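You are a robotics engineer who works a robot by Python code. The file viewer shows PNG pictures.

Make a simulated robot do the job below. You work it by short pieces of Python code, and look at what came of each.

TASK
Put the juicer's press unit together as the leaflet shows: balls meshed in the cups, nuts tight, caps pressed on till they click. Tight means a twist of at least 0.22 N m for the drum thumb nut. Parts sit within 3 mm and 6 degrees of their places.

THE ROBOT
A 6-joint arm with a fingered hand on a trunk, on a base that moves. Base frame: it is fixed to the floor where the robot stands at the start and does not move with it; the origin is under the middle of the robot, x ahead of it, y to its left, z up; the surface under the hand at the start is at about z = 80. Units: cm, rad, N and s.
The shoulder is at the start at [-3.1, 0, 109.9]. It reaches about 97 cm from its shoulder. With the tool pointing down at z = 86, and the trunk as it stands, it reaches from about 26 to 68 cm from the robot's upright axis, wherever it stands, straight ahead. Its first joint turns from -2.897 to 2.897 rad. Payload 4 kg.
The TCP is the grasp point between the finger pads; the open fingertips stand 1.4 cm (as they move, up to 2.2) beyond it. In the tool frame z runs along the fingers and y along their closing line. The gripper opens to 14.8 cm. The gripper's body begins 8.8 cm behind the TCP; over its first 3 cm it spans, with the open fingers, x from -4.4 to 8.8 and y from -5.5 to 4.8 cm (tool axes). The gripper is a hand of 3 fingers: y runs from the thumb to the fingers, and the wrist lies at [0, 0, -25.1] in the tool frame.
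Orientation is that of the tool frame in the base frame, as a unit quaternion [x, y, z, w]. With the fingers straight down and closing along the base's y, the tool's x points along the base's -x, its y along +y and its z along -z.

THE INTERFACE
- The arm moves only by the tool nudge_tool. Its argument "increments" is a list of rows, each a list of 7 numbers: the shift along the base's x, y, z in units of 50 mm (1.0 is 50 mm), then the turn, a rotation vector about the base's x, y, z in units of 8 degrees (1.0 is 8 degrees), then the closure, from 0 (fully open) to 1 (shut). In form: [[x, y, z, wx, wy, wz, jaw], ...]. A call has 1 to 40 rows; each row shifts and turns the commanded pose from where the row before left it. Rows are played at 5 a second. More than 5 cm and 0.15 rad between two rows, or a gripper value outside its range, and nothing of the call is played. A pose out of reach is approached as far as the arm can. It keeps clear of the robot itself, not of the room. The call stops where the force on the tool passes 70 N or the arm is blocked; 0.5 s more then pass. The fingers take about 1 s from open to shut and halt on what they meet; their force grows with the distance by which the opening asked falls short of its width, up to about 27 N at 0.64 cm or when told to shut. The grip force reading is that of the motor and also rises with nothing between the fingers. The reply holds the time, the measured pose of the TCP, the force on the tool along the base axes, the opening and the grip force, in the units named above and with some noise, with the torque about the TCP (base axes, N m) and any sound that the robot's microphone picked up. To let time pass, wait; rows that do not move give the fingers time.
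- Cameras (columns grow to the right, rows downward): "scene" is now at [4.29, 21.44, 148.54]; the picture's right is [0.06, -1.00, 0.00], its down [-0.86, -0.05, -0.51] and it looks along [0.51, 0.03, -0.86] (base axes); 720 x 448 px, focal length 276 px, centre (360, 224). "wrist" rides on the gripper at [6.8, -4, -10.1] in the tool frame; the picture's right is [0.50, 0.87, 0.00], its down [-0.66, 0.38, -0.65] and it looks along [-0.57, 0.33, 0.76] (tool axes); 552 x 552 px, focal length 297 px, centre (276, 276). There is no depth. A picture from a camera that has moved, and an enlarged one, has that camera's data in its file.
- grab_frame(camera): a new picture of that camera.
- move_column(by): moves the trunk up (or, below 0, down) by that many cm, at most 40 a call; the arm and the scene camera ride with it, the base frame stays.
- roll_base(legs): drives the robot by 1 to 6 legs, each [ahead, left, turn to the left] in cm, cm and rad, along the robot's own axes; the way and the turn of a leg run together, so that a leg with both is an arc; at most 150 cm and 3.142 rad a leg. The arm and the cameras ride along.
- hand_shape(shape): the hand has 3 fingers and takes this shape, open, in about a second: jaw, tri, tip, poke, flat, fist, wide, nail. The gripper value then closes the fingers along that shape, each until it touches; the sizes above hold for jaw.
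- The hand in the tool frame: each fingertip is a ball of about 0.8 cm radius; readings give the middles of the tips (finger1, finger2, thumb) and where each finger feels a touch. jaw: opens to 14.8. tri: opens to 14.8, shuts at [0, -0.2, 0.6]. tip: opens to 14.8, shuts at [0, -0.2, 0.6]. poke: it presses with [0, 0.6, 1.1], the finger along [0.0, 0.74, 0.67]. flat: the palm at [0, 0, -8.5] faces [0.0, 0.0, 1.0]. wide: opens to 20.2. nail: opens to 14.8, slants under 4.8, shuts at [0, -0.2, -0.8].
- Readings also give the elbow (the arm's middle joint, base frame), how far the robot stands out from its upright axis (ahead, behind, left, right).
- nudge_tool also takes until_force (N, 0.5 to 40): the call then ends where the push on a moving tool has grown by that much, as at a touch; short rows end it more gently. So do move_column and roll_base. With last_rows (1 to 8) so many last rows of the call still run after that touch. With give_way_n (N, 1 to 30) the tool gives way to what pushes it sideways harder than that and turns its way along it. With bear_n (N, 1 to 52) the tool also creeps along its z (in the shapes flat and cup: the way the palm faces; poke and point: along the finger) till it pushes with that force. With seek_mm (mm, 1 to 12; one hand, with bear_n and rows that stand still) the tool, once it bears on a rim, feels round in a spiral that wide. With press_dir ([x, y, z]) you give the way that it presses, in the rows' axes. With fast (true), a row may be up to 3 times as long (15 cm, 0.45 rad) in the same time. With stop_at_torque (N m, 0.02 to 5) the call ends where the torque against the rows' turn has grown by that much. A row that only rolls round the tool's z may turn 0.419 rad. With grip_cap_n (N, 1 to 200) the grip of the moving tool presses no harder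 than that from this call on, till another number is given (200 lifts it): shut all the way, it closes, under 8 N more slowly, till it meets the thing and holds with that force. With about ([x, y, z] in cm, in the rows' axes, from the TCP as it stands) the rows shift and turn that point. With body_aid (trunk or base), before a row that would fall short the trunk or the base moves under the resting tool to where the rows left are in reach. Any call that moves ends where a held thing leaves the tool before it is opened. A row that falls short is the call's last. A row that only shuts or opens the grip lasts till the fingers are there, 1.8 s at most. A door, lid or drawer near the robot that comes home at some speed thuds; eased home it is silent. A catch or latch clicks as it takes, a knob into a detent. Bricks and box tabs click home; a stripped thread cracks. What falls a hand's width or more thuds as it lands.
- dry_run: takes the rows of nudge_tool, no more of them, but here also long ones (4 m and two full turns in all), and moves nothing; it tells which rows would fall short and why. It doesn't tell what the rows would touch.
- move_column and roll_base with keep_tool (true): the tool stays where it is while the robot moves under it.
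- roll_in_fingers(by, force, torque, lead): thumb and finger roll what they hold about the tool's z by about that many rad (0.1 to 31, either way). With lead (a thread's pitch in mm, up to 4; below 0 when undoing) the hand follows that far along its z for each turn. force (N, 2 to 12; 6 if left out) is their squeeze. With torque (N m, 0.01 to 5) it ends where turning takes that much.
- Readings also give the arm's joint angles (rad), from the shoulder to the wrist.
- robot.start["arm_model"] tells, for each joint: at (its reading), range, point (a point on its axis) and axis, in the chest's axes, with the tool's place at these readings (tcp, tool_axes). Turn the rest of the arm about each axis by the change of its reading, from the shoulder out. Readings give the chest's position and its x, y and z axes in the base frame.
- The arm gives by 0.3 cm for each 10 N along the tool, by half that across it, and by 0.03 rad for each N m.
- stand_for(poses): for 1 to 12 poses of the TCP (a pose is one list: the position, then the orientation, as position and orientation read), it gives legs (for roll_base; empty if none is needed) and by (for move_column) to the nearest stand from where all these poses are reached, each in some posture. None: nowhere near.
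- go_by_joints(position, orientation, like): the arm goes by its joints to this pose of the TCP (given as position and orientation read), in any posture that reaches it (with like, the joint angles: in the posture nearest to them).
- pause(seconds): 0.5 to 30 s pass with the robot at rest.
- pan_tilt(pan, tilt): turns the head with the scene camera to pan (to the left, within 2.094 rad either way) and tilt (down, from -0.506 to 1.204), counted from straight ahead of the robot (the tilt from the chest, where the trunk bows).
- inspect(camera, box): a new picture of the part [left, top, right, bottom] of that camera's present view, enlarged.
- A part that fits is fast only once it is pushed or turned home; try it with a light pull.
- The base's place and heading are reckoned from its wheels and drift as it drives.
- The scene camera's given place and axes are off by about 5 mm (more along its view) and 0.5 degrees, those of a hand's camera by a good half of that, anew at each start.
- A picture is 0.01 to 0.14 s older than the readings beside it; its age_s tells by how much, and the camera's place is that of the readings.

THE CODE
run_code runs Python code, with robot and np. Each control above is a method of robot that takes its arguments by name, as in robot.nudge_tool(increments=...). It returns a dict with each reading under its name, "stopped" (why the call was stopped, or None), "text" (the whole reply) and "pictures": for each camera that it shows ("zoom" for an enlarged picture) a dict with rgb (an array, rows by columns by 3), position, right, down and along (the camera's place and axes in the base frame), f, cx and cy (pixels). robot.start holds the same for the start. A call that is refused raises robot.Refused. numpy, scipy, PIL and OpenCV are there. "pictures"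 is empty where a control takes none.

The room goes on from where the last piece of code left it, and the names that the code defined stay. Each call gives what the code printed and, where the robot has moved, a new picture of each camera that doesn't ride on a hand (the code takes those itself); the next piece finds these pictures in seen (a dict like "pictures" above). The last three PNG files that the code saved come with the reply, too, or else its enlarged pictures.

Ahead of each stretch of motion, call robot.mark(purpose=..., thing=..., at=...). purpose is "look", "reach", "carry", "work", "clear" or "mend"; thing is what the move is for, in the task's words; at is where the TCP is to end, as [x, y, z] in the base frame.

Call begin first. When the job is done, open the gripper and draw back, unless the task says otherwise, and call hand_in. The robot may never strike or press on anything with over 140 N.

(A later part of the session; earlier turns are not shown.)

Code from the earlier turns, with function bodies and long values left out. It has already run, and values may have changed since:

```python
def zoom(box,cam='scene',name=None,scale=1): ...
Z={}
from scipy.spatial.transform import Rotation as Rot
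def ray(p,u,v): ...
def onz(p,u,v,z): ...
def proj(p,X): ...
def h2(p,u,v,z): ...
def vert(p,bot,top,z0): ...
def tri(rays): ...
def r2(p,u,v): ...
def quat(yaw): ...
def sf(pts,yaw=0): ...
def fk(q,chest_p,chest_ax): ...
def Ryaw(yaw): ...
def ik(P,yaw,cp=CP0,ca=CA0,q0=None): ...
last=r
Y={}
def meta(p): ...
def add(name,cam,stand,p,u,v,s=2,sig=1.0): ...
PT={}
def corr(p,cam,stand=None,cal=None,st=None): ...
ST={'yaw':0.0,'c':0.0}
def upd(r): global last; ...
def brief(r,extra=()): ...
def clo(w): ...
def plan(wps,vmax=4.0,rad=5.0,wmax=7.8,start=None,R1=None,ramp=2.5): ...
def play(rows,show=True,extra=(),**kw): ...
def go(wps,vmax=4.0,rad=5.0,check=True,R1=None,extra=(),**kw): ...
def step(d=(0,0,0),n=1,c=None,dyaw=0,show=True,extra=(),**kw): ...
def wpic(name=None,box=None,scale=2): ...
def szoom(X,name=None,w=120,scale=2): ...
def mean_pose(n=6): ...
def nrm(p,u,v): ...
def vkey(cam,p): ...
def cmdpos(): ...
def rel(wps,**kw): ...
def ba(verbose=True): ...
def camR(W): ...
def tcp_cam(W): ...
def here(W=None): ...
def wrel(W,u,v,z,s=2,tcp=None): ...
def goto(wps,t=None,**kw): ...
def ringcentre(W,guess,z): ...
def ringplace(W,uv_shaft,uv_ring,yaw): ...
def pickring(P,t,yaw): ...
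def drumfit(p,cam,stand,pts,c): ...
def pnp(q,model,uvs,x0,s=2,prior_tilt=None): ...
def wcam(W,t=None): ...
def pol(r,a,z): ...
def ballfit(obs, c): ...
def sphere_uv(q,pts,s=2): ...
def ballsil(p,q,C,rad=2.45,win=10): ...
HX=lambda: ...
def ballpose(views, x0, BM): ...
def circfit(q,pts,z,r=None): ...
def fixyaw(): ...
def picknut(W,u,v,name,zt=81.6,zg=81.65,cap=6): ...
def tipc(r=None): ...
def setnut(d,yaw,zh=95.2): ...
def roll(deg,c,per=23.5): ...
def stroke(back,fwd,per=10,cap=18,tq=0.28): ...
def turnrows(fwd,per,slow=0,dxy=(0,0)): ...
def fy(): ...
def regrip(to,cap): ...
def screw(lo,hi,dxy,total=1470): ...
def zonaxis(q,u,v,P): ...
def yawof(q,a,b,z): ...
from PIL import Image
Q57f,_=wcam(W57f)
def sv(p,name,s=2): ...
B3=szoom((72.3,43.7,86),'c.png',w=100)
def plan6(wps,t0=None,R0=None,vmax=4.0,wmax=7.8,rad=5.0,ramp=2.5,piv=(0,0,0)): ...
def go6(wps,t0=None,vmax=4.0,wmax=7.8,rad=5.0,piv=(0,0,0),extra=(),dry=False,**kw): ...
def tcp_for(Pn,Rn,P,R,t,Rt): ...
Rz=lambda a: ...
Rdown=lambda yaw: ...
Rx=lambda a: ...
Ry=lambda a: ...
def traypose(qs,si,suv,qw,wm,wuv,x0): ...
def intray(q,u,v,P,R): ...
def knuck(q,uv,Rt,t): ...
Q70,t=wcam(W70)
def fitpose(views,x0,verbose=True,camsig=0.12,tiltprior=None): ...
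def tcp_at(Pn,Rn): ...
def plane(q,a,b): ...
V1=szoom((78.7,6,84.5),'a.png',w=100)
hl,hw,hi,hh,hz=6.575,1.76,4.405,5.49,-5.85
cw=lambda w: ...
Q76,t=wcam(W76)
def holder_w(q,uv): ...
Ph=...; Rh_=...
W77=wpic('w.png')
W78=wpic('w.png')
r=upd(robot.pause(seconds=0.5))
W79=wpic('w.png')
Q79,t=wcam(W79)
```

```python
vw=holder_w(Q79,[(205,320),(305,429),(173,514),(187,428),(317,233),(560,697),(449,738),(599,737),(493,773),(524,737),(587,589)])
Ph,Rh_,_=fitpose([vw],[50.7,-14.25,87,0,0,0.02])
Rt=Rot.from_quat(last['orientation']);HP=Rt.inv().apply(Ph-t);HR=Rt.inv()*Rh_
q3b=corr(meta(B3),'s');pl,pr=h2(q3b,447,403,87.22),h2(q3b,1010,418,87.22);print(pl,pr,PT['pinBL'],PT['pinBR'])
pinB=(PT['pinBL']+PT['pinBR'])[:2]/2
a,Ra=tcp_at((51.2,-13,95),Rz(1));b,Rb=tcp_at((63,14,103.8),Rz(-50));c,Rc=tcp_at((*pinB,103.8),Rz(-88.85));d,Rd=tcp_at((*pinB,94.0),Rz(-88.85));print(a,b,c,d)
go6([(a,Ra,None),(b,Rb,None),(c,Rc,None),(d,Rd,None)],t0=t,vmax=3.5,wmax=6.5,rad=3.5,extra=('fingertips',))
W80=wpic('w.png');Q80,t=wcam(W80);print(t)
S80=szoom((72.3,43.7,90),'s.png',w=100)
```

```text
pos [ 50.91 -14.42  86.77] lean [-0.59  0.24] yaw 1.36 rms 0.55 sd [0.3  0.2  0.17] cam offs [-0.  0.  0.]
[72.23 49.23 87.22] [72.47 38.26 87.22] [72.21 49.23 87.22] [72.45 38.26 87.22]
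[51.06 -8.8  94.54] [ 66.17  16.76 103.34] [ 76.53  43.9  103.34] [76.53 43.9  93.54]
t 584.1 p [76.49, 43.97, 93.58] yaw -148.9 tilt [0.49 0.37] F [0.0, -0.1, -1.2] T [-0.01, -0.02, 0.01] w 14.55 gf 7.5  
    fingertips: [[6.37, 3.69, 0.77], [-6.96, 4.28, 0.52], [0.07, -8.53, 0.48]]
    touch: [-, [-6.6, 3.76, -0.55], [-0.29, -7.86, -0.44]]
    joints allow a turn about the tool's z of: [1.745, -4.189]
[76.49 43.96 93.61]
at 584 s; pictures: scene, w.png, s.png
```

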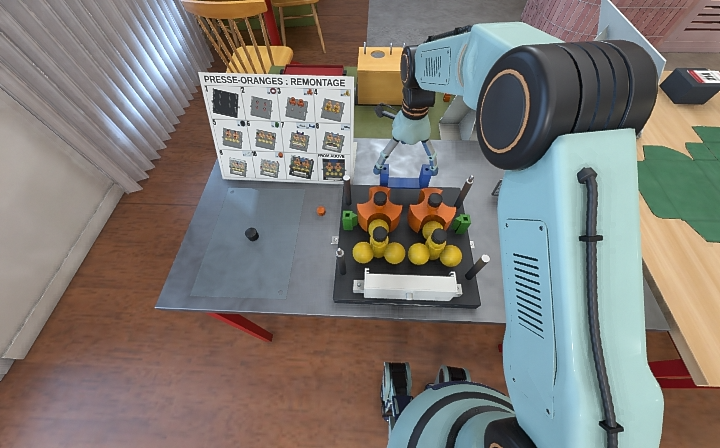

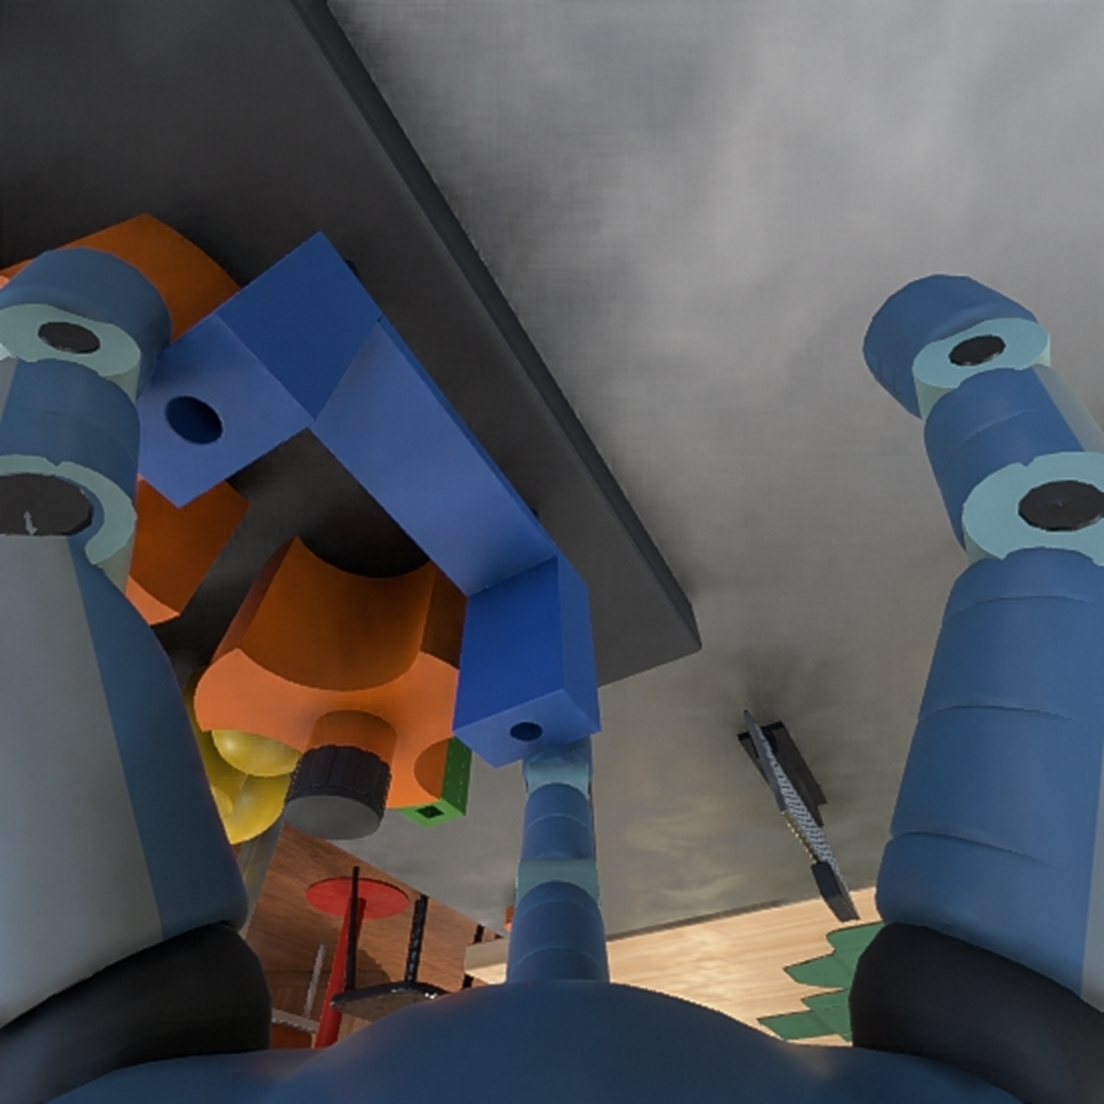

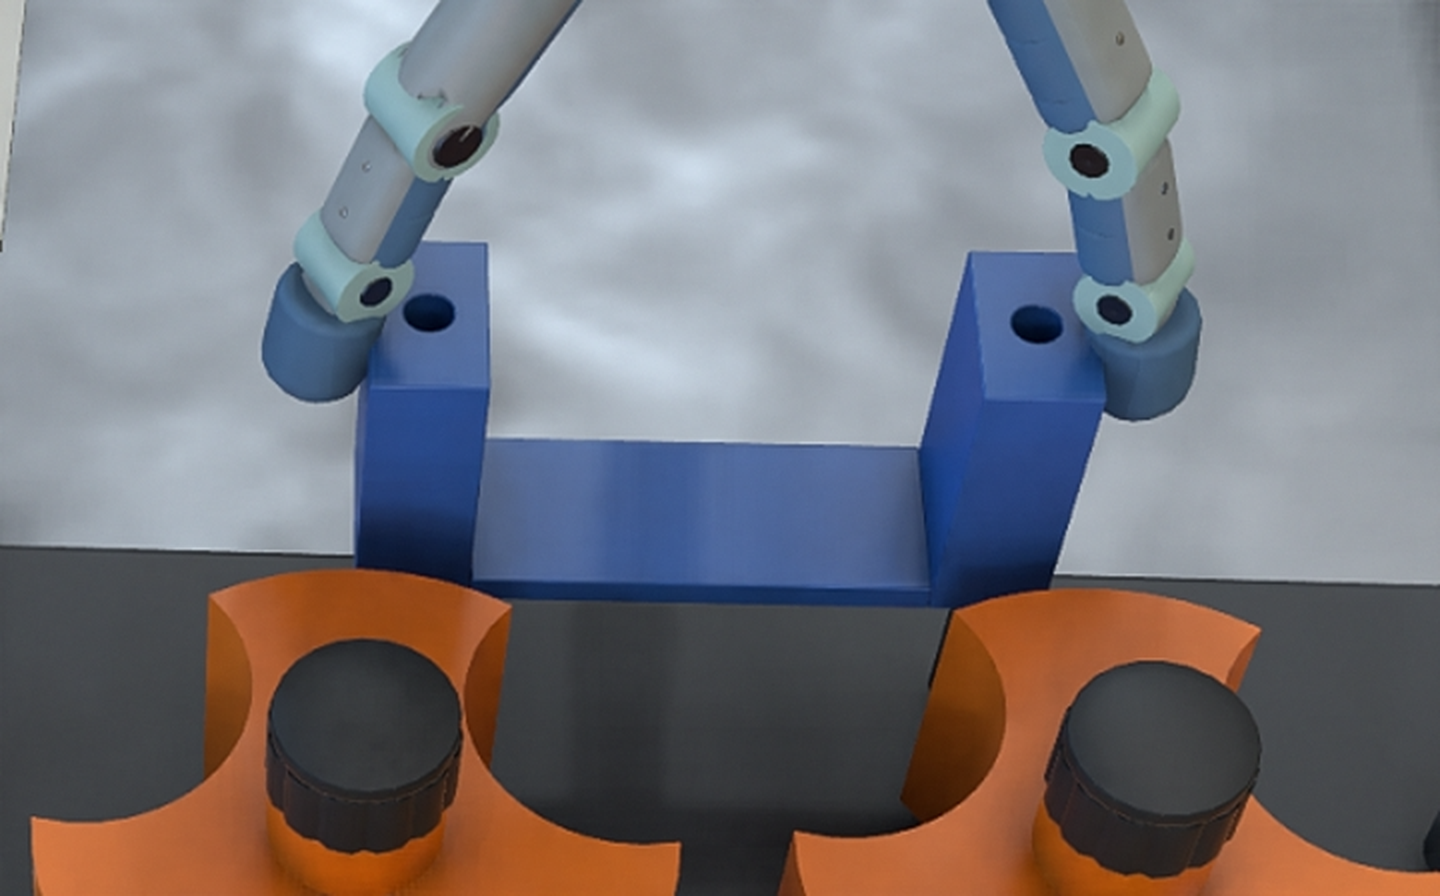

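```python
vw=holder_w(Q80,[(215,315),(311,425),(180,508),(194,420),(320,232),(562,688),(453,732),(601,731),(497,768),(526,731),(589,586)])
qs=corr(meta(S80),'s')
vs=(qs,[((-hi,hw,0),(487,243)),((-hi,-hw,0),(490,388)),((-hl,-hw,0),(369,386)),((-hh,0,0),(429,312)),((hi,hw,0),(971,252)),((hi,-hw,0),(986,399)),((hl,-hw,0),(1106,402)),((hh,0,0),(1036,324)),((hi,-hw,hz),(931,606))],[])
x0=[72.3,43.7,94,0,0,np.radians(-88.8)]
Pw,Rw,_=fitpose([vw],x0);Ps,Rs,_=fitpose([vs],x0);Pj,Rj,offs=fitpose([vw,vs],x0)
HB=np.array([[-hh,0,hz],[hh,0,hz]])
for n,P_,R_ in (('w',Pw,Rw),('j',Pj+offs[1],Rj)): print(n,(R_.apply(HB)+P_).round(2).tolist())
print('pins',pl,pr)
# same-picture references
print('drum corners now/before',h2(qs,209,596,90.25),h2(q3b,237,451,90.25),h2(qs,1262,629,90.25),h2(q3b,1290,485,90.25))
print('wrist refs: nut RR top',h2(Q80,332,815,93.35),PT['RR'],'scraper',h2(Q80,431,812,88.95),PT['sqR'])
print('pin bases in wrist',proj(Q80,[[*pl[:2],83.45],[*pr[:2],83.45]])*2)
ZP=wpic('w.png',[130,90,290,290],scale=2)
```

```text
pos [72.35 43.77 93.87] lean [0.39 0.35] yaw -88.46 rms 0.75 sd [0.21 0.3  0.17] cam offs [ 0.  0. -0.]
pos [72.39 43.98 93.89] lean [0.65 0.47] yaw -88.83 rms 0.59 sd [0.29 0.35 0.28] cam offs [0. 0. 0.]
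pos [72.36 43.88 93.9 ] lean [0.53 0.24] yaw -88.59 rms 0.74 sd [0.1  0.23 0.09] cam offs [-0.   -0.1  -0.02  0.    0.1   0.02]
w [[72.16, 49.22, 87.99], [72.46, 38.25, 88.05]]
j [[72.17, 49.45, 88.05], [72.44, 38.47, 88.09]]
pins [72.23 49.23 87.22] [72.47 38.26 87.22]
drum corners now/before [68.41 53.22 90.25] [68.43 53.22 90.25] [68.73 33.92 90.25] [68.72 33.92 90.25]
wrist refs: nut RR top [63.63 36.55 93.35] [63.82 36.79 92.8 ] scraper [60.87 28.16 88.95] [61.11 28.54 87.27]
pin bases in wrist [[347.1  263.04]
 [532.08 510.34]]
at 584 s; pictures: w.png
```

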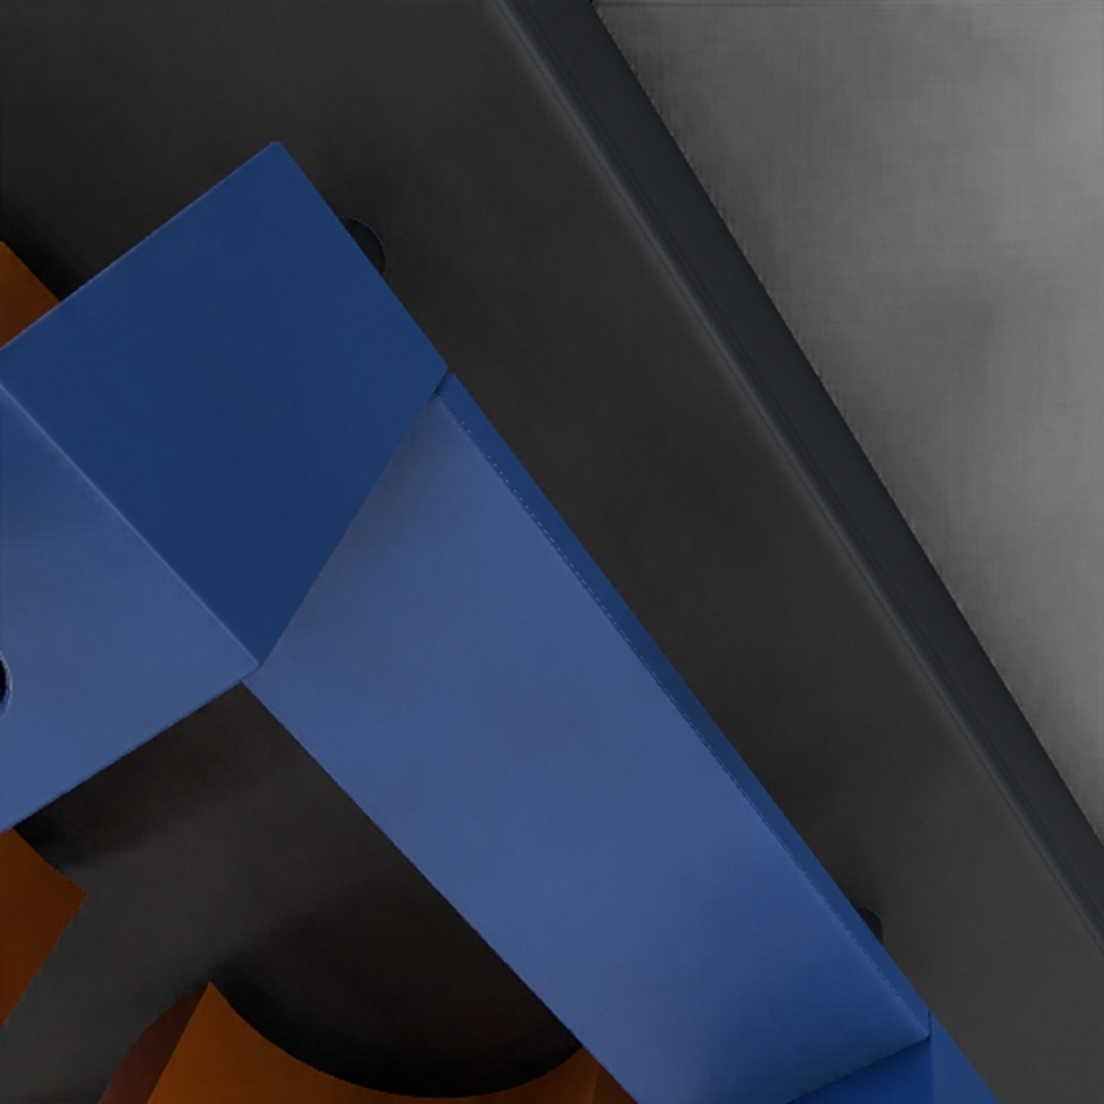

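```python
qz,_=wcam(ZP,t)
print(circfit(qz,[(340,218),(358,220),(376,232),(384,252),(384,270)],83.45,r=0.4),circfit(qz,[(861,908),(874,912),(882,926),(882,943)],83.45,r=0.4))
print('holder bottom edge',h2(qz,276,141,88.0),h2(qz,453,372,88.0),h2(qz,930,1012,88.05))
Image.fromarray(ZP['rgb'][90:160,145:215]).point(lambda v:min(255,v*4)).resize((700,700),Image.LANCZOS).save('a.png')
Image.fromarray(ZP['rgb'][430:500,400:470]).point(lambda v:min(255,v*4)).resize((700,700),Image.LANCZOS).save('b.png')
```

```text
(array([72.04, 49.03,  1.5 ]), np.float64(0.019456392230818242)) (array([72.26, 37.99,  1.5 ]), np.float64(0.03480276774367913))
holder bottom edge [73.92 50.37 88.  ] [74.   48.16 88.  ] [74.18 39.41 88.05]
at 584 s; pictures: a.png, b.png
```

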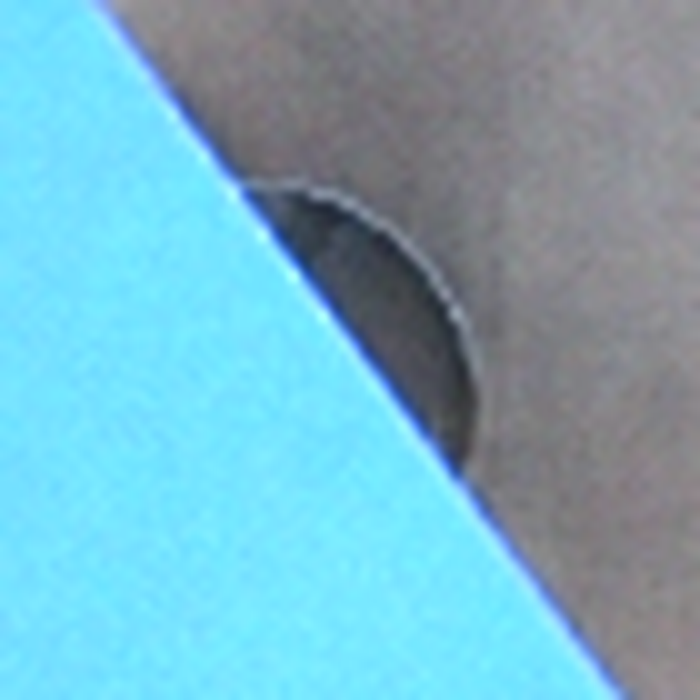

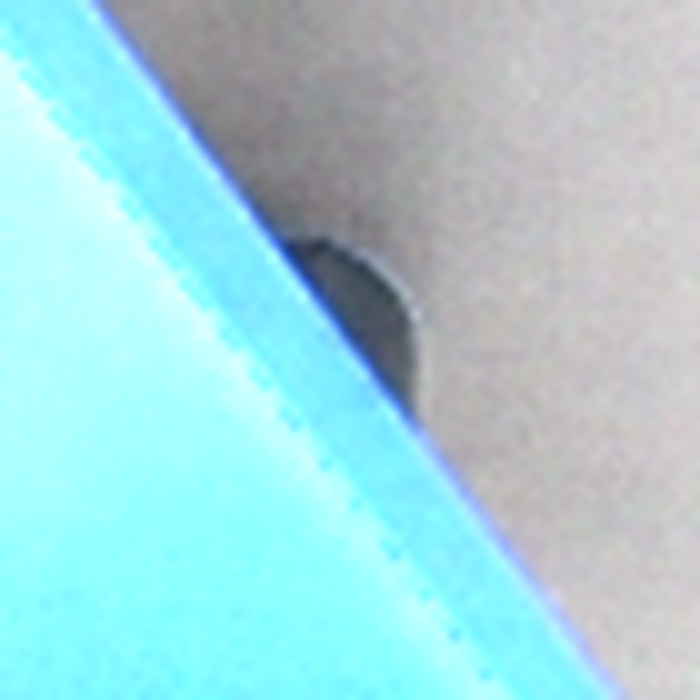

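```python
step((-0.07,-0.23,-0.35),n=1,dyaw=-0.25,show=False)
r=step((0,0,-4.5),n=12,until_force=2.0,extra=('fingertips',))
W81=wpic('w.png');Q81,t=wcam(W81);print(t)
S81=szoom((72.3,43.7,88),'s.png',w=100)
```

```text
t 587.8 p [76.37, 43.58, 89.12] yaw -149.5 tilt [0.46 0.48] F [-0.7, 0.5, -0.1] T [0.03, -0.04, 0.03] w 14.53 gf 3.2 STOP: stopped in row 12: the force on the tool changed by as much as was asked; the commanded pose now lies on the row's line, as far along as the tool got
    fingertips: [[6.45, 3.67, 0.79], [-7.13, 4.24, 0.45], [-0.06, -8.62, 0.45]]
    touch: [-, [-6.66, 3.59, -0.49], [-0.34, -7.91, -0.39]]
    joints allow a turn about the tool's z of: [1.745, -4.189]
    stopped in row 12: the force on the tool changed by as much as was asked; the commanded pose now lies on the row's line, as far along as the tool got
[76.39 43.67 89.12]
at 588 s; pictures: scene, w.png, s.png
```

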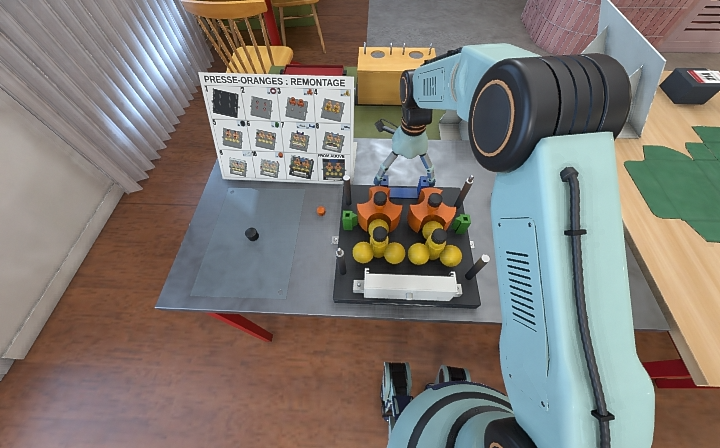

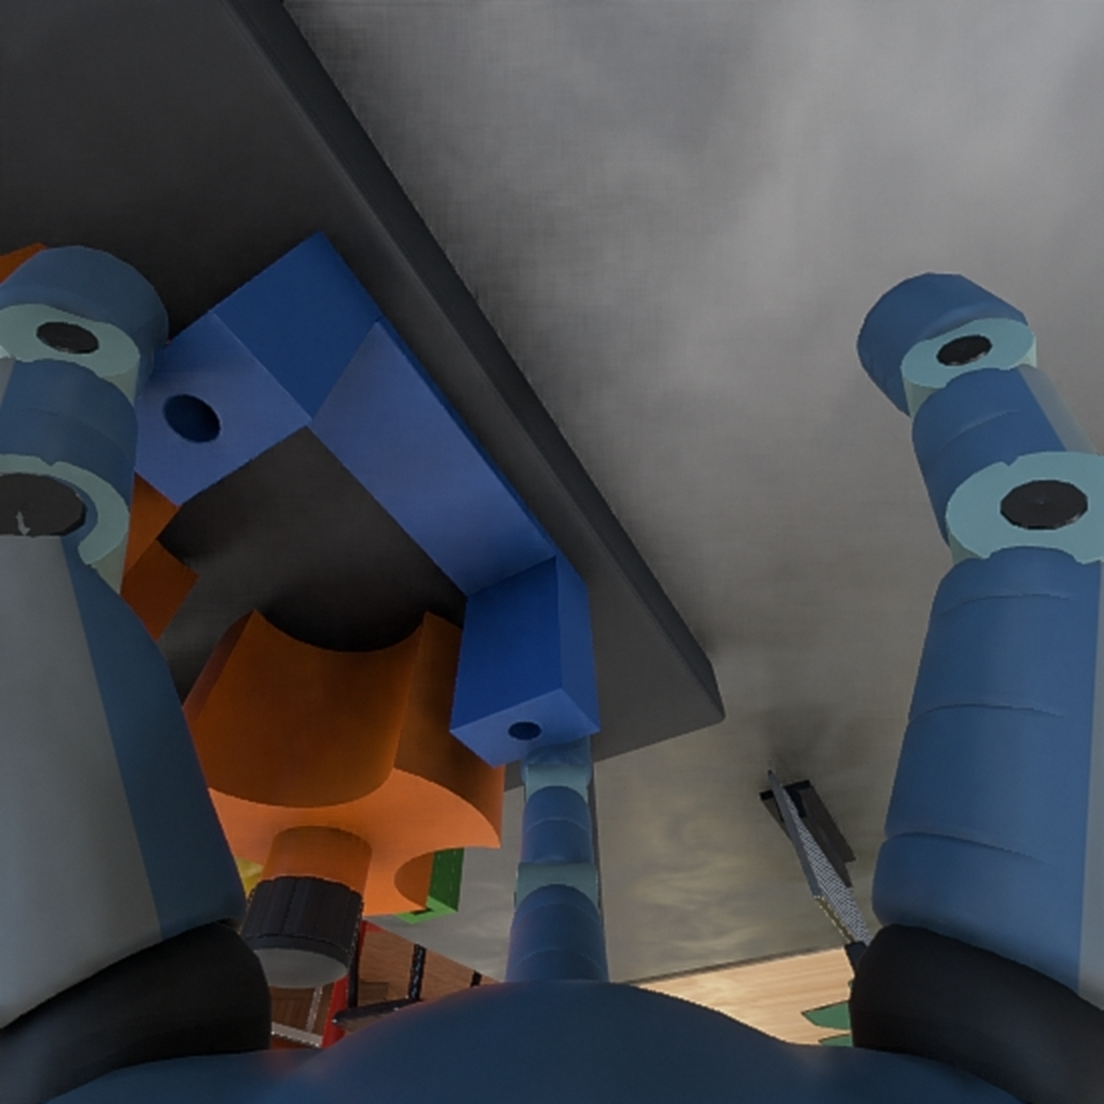

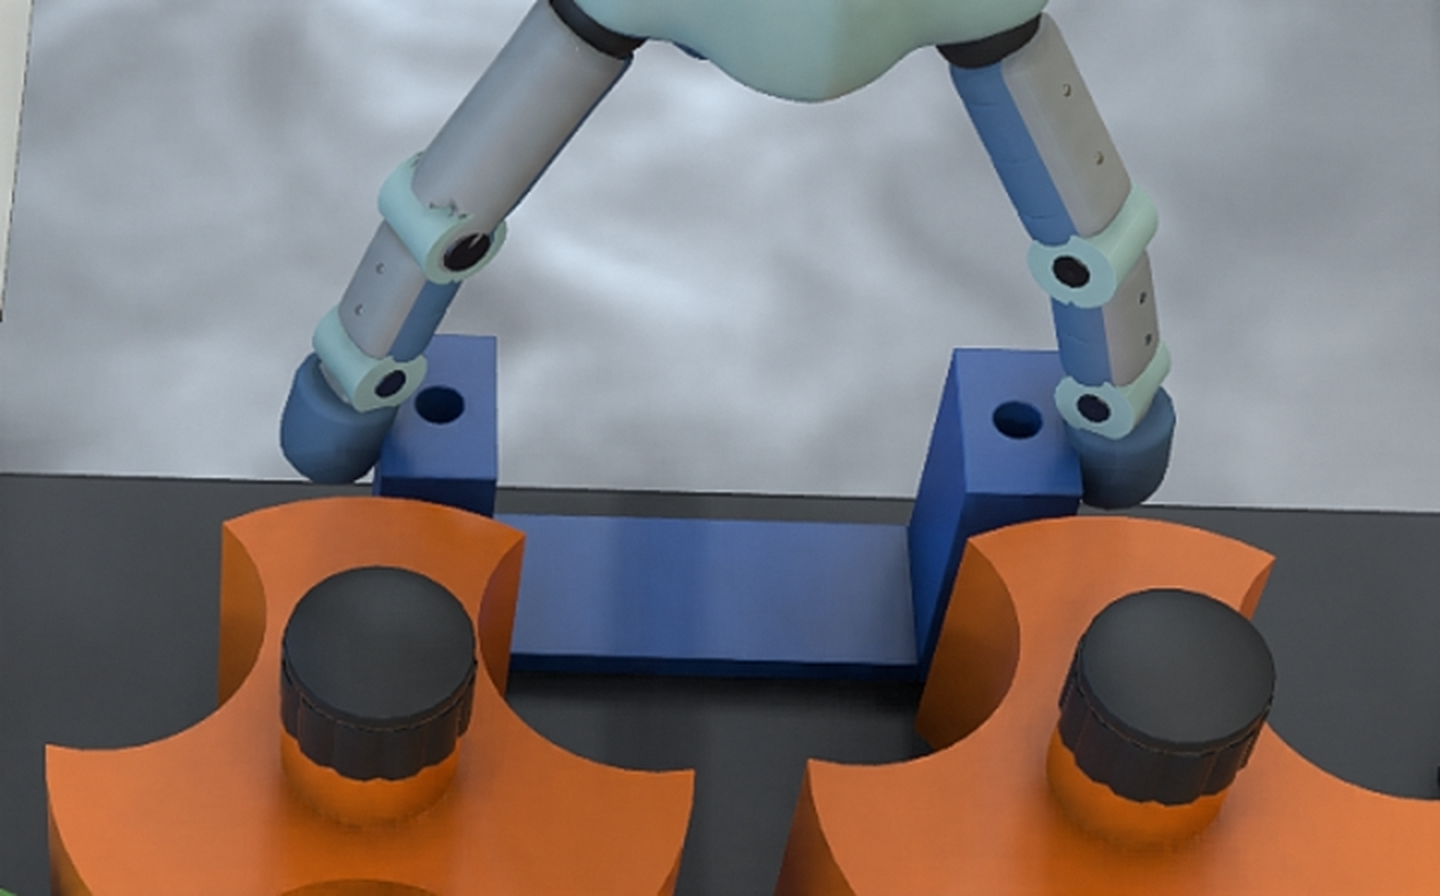

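```python
sv(Z['r1'],'a.png');sv(Y['k3'],'b.png')
Image.fromarray(V1['rgb'][310:370,60:160]).resize((1200,720),Image.LANCZOS).save('c.png')
```

```text
at 588 s; pictures: a.png, b.png, c.png
```

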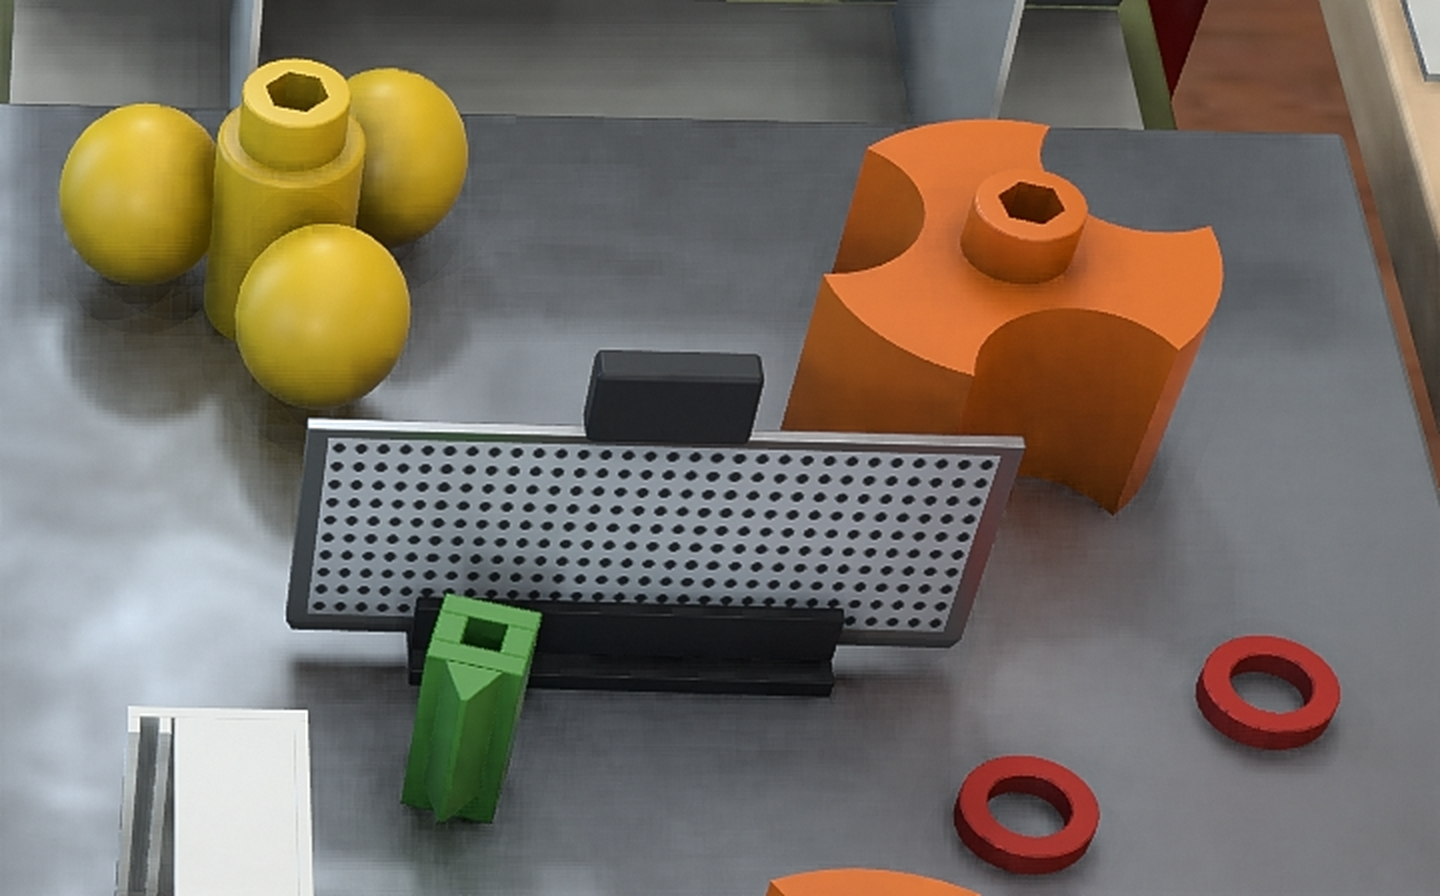

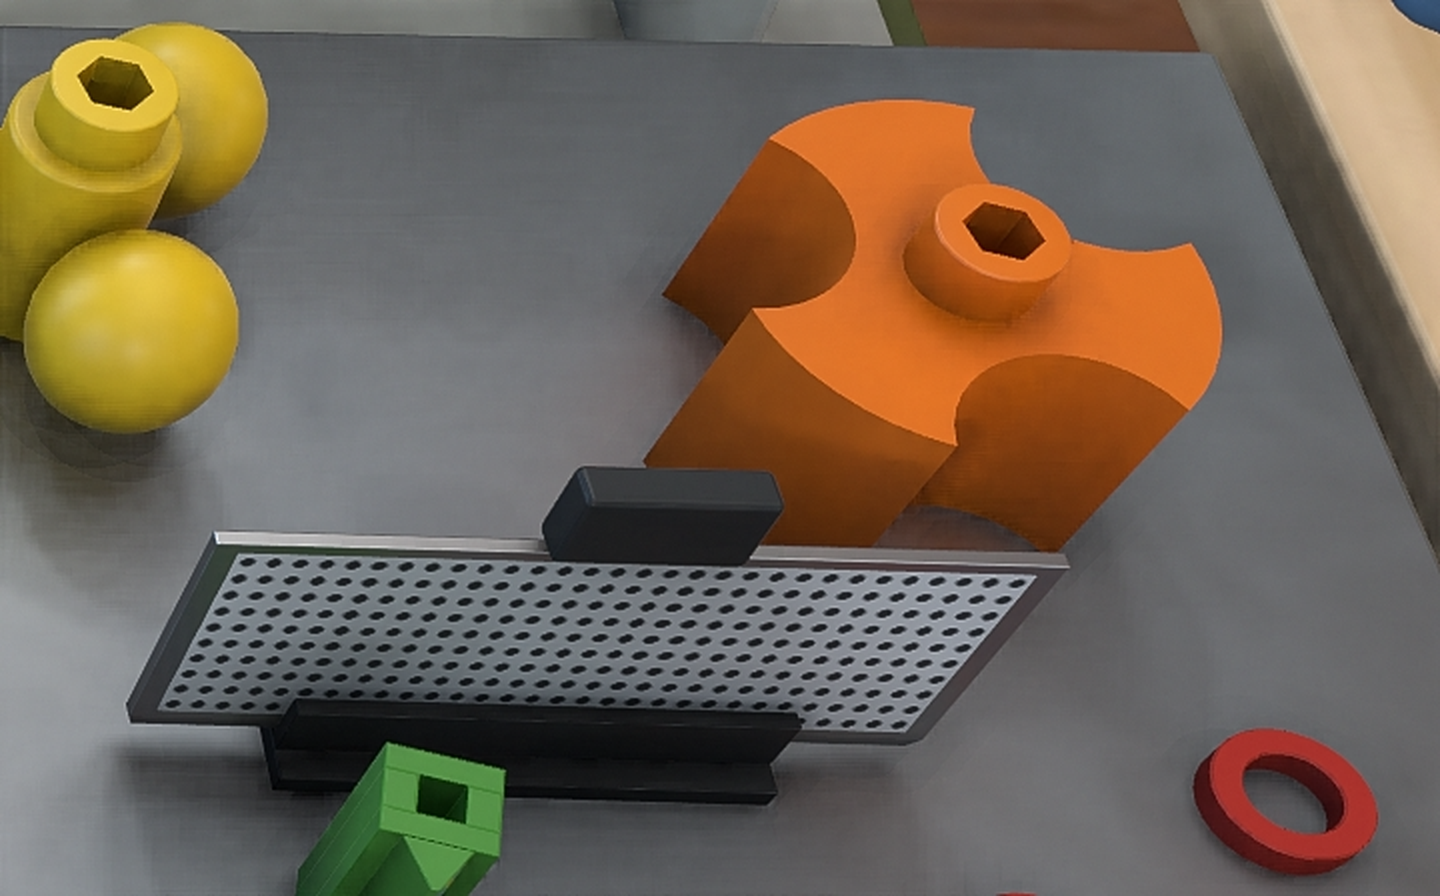

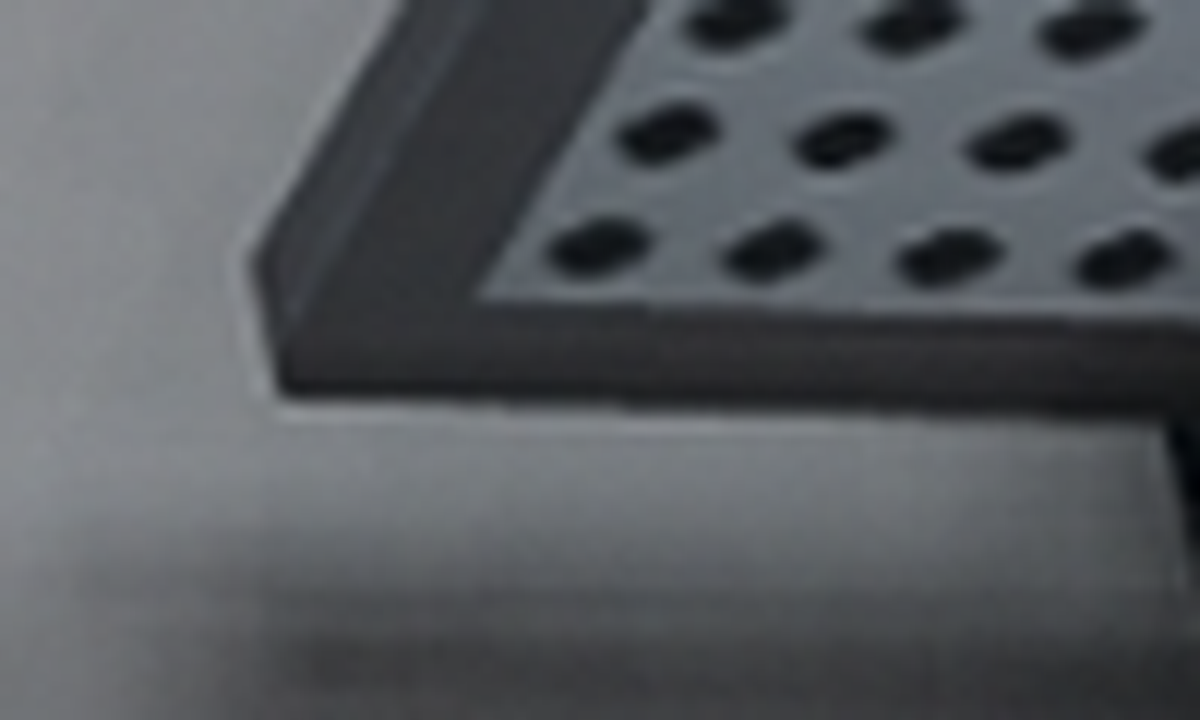

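```python
q0=corr(meta(Z['r1']),'s',0);q1=corr(meta(Y['k3']),'s',1);q3=corr(meta(V1),'s',3)
pts={'TLback':((309,418),(215,532),(291,445)),'TLfront':((307,429),(217,545),(294,461)),'TRback':((1023,437),(1064,553),(1282,473)),'TRfront':((1025,448),(1070,568),(1290,488)),
'BLfront':((289,627),(131,722),(166,686)),'BRfront':((951,646),(905,745),(1074,712)),'meshTL':((328,438),(238,554),(319,472)),'meshTR':((1001,457),(1037,575),(1251,497)),'meshBL':((308,613),(160,711),(200,669)),'meshBR':((945,631),(906,732),(1075,694)),
'tabTLb':((598,350),(581,466),(725,364)),'tabTRb':((760,354),(770,471),(948,370)),'tabTLf':((602,376),(593,503),(741,407)),'tabTRf':((764,381),(784,509),(967,412)),'tabBLf':((588,439),(553,561),(688,478)),'tabBRf':((749,443),(746,565),(915,483)),
'standTL':((417,597),(297,699),(368,656)),'standTR':((843,609),(797,713),(954,671)),'standBR':((832,696),(771,804),(917,780))}
SV={}
for k,(a,b,c) in pts.items():
    rs=[r2(q0,*a),r2(q1,*b),r2(q3,*c)]
    if k=='TLfront': rs+=[r2(Q57f,818,755),r2(Q70,268,866)]
    if k=='meshTL': rs+=[r2(Q57f,792,742)]
    if k=='meshBL': rs+=[r2(Q57f,728,560)]
    SV[k],e=tri(rs);print(k,SV[k].round(2),e)
```

```text
TLback [76.04 16.44 87.46] [0.02, 0.05, 0.03]
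TLfront [75.77 16.39 87.42] [0.1, 0.11, 0.06, 0.3, 0.06]
TRback [76.46 -2.66 87.43] [0.02, 0.01, 0.01]
TRfront [76.06 -2.67 87.43] [0.01, 0.02, 0.01]
BLfront [75.28 16.32 80.65] [0.02, 0.0, 0.02]
BRfront [75.77 -2.48 80.53] [0.05, 0.04, 0.02]
meshTL [75.69 15.83 87.17] [0.06, 0.09, 0.03, 0.18]
meshTR [76.07 -2.14 87.09] [0.0, 0.02, 0.02]
meshBL [75.47 15.74 81.06] [0.07, 0.08, 0.04, 0.13]
meshBR [75.75 -2.17 81.13] [0.03, 0.03, 0.01]
tabTLb [76.67  9.01 89.57] [0.01, 0.03, 0.04]
tabTRb [76.85  4.75 89.47] [0.02, 0.04, 0.03]
tabTLf [75.63  8.95 89.56] [0.01, 0.02, 0.02]
tabTRf [75.75  4.72 89.52] [0.01, 0.04, 0.03]
tabBLf [75.52  8.99 87.58] [0.02, 0.04, 0.02]
tabBRf [75.57  4.71 87.65] [0.01, 0.02, 0.03]
standTL [75.13 12.85 82.16] [0.0, 0.02, 0.02]
standTR [75.46  0.93 82.08] [0.01, 0.02, 0.02]
standBR [74.21  0.83 79.97] [0.02, 0.01, 0.01]
at 588 s; pictures: none, as the robot has not moved
```

```python
robot.mark(purpose='clear',thing='blue holder',at=[76.5,43.6,94])
step(n=2,c=0.13,show=False)
r=step((0.1,0,4.0),n=3)
W82=wpic();Q82,_=wcam(W82);S82=szoom((72.3,43.7,88),'s.png',w=100)
r=upd(robot.hand_shape(shape='tip'));ST['c']=0
Rsv=Rz(1.1)*Ry(2.7);print(Rsv.apply([0,0,1]))
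Psv=np.array([76.22,6.86,89.53])     # top middle of the tab
Rh=Rsv*Rdown(-180);th=Psv+Rsv.apply([0,0.92,-0.45]);up=Rsv.apply([0,0,1])
robot.mark(purpose='reach',thing='sieve',at=[float(x) for x in th])
go6([((77,41,98),None,None),((77,22,98),None,clo(4.2)),(th+up*6,Rh,clo(4.2)),(th+up*2.6,Rh,None)],vmax=4.0,rad=4,extra=('fingertips',))
W83=wpic('w.png');Q83,t=wcam(W83);print(t)
Z83=wpic('a.png',[176,150,376,350])
```

```text
t 590.3 p [76.39, 43.74, 93.22] yaw -149.6 tilt [0.49 0.37] F [0.4, 0.4, 0.2] T [-0.02, 0.0, -0.03] w 17.57 gf 0.2  
    joints allow a turn about the tool's z of: [1.745, -4.189]
[0.05 0.   1.  ]
t 594.3 p [76.38, 7.82, 91.64] yaw -178.5 tilt [-2.64  0.08] F [0.5, -0.6, 0.2] T [0.0, -0.01, 0.0] w 4.2 gf 0.1  
    fingertips: [[2.32, 1.42, 0.66], [-2.3, 1.45, 0.64], [0.02, -2.82, 0.58]]
    joints allow a turn about the tool's z of: [1.745, -4.189]
[76.42  7.9  91.58]
at 594 s; pictures: scene, s.png, w.png, a.png
```

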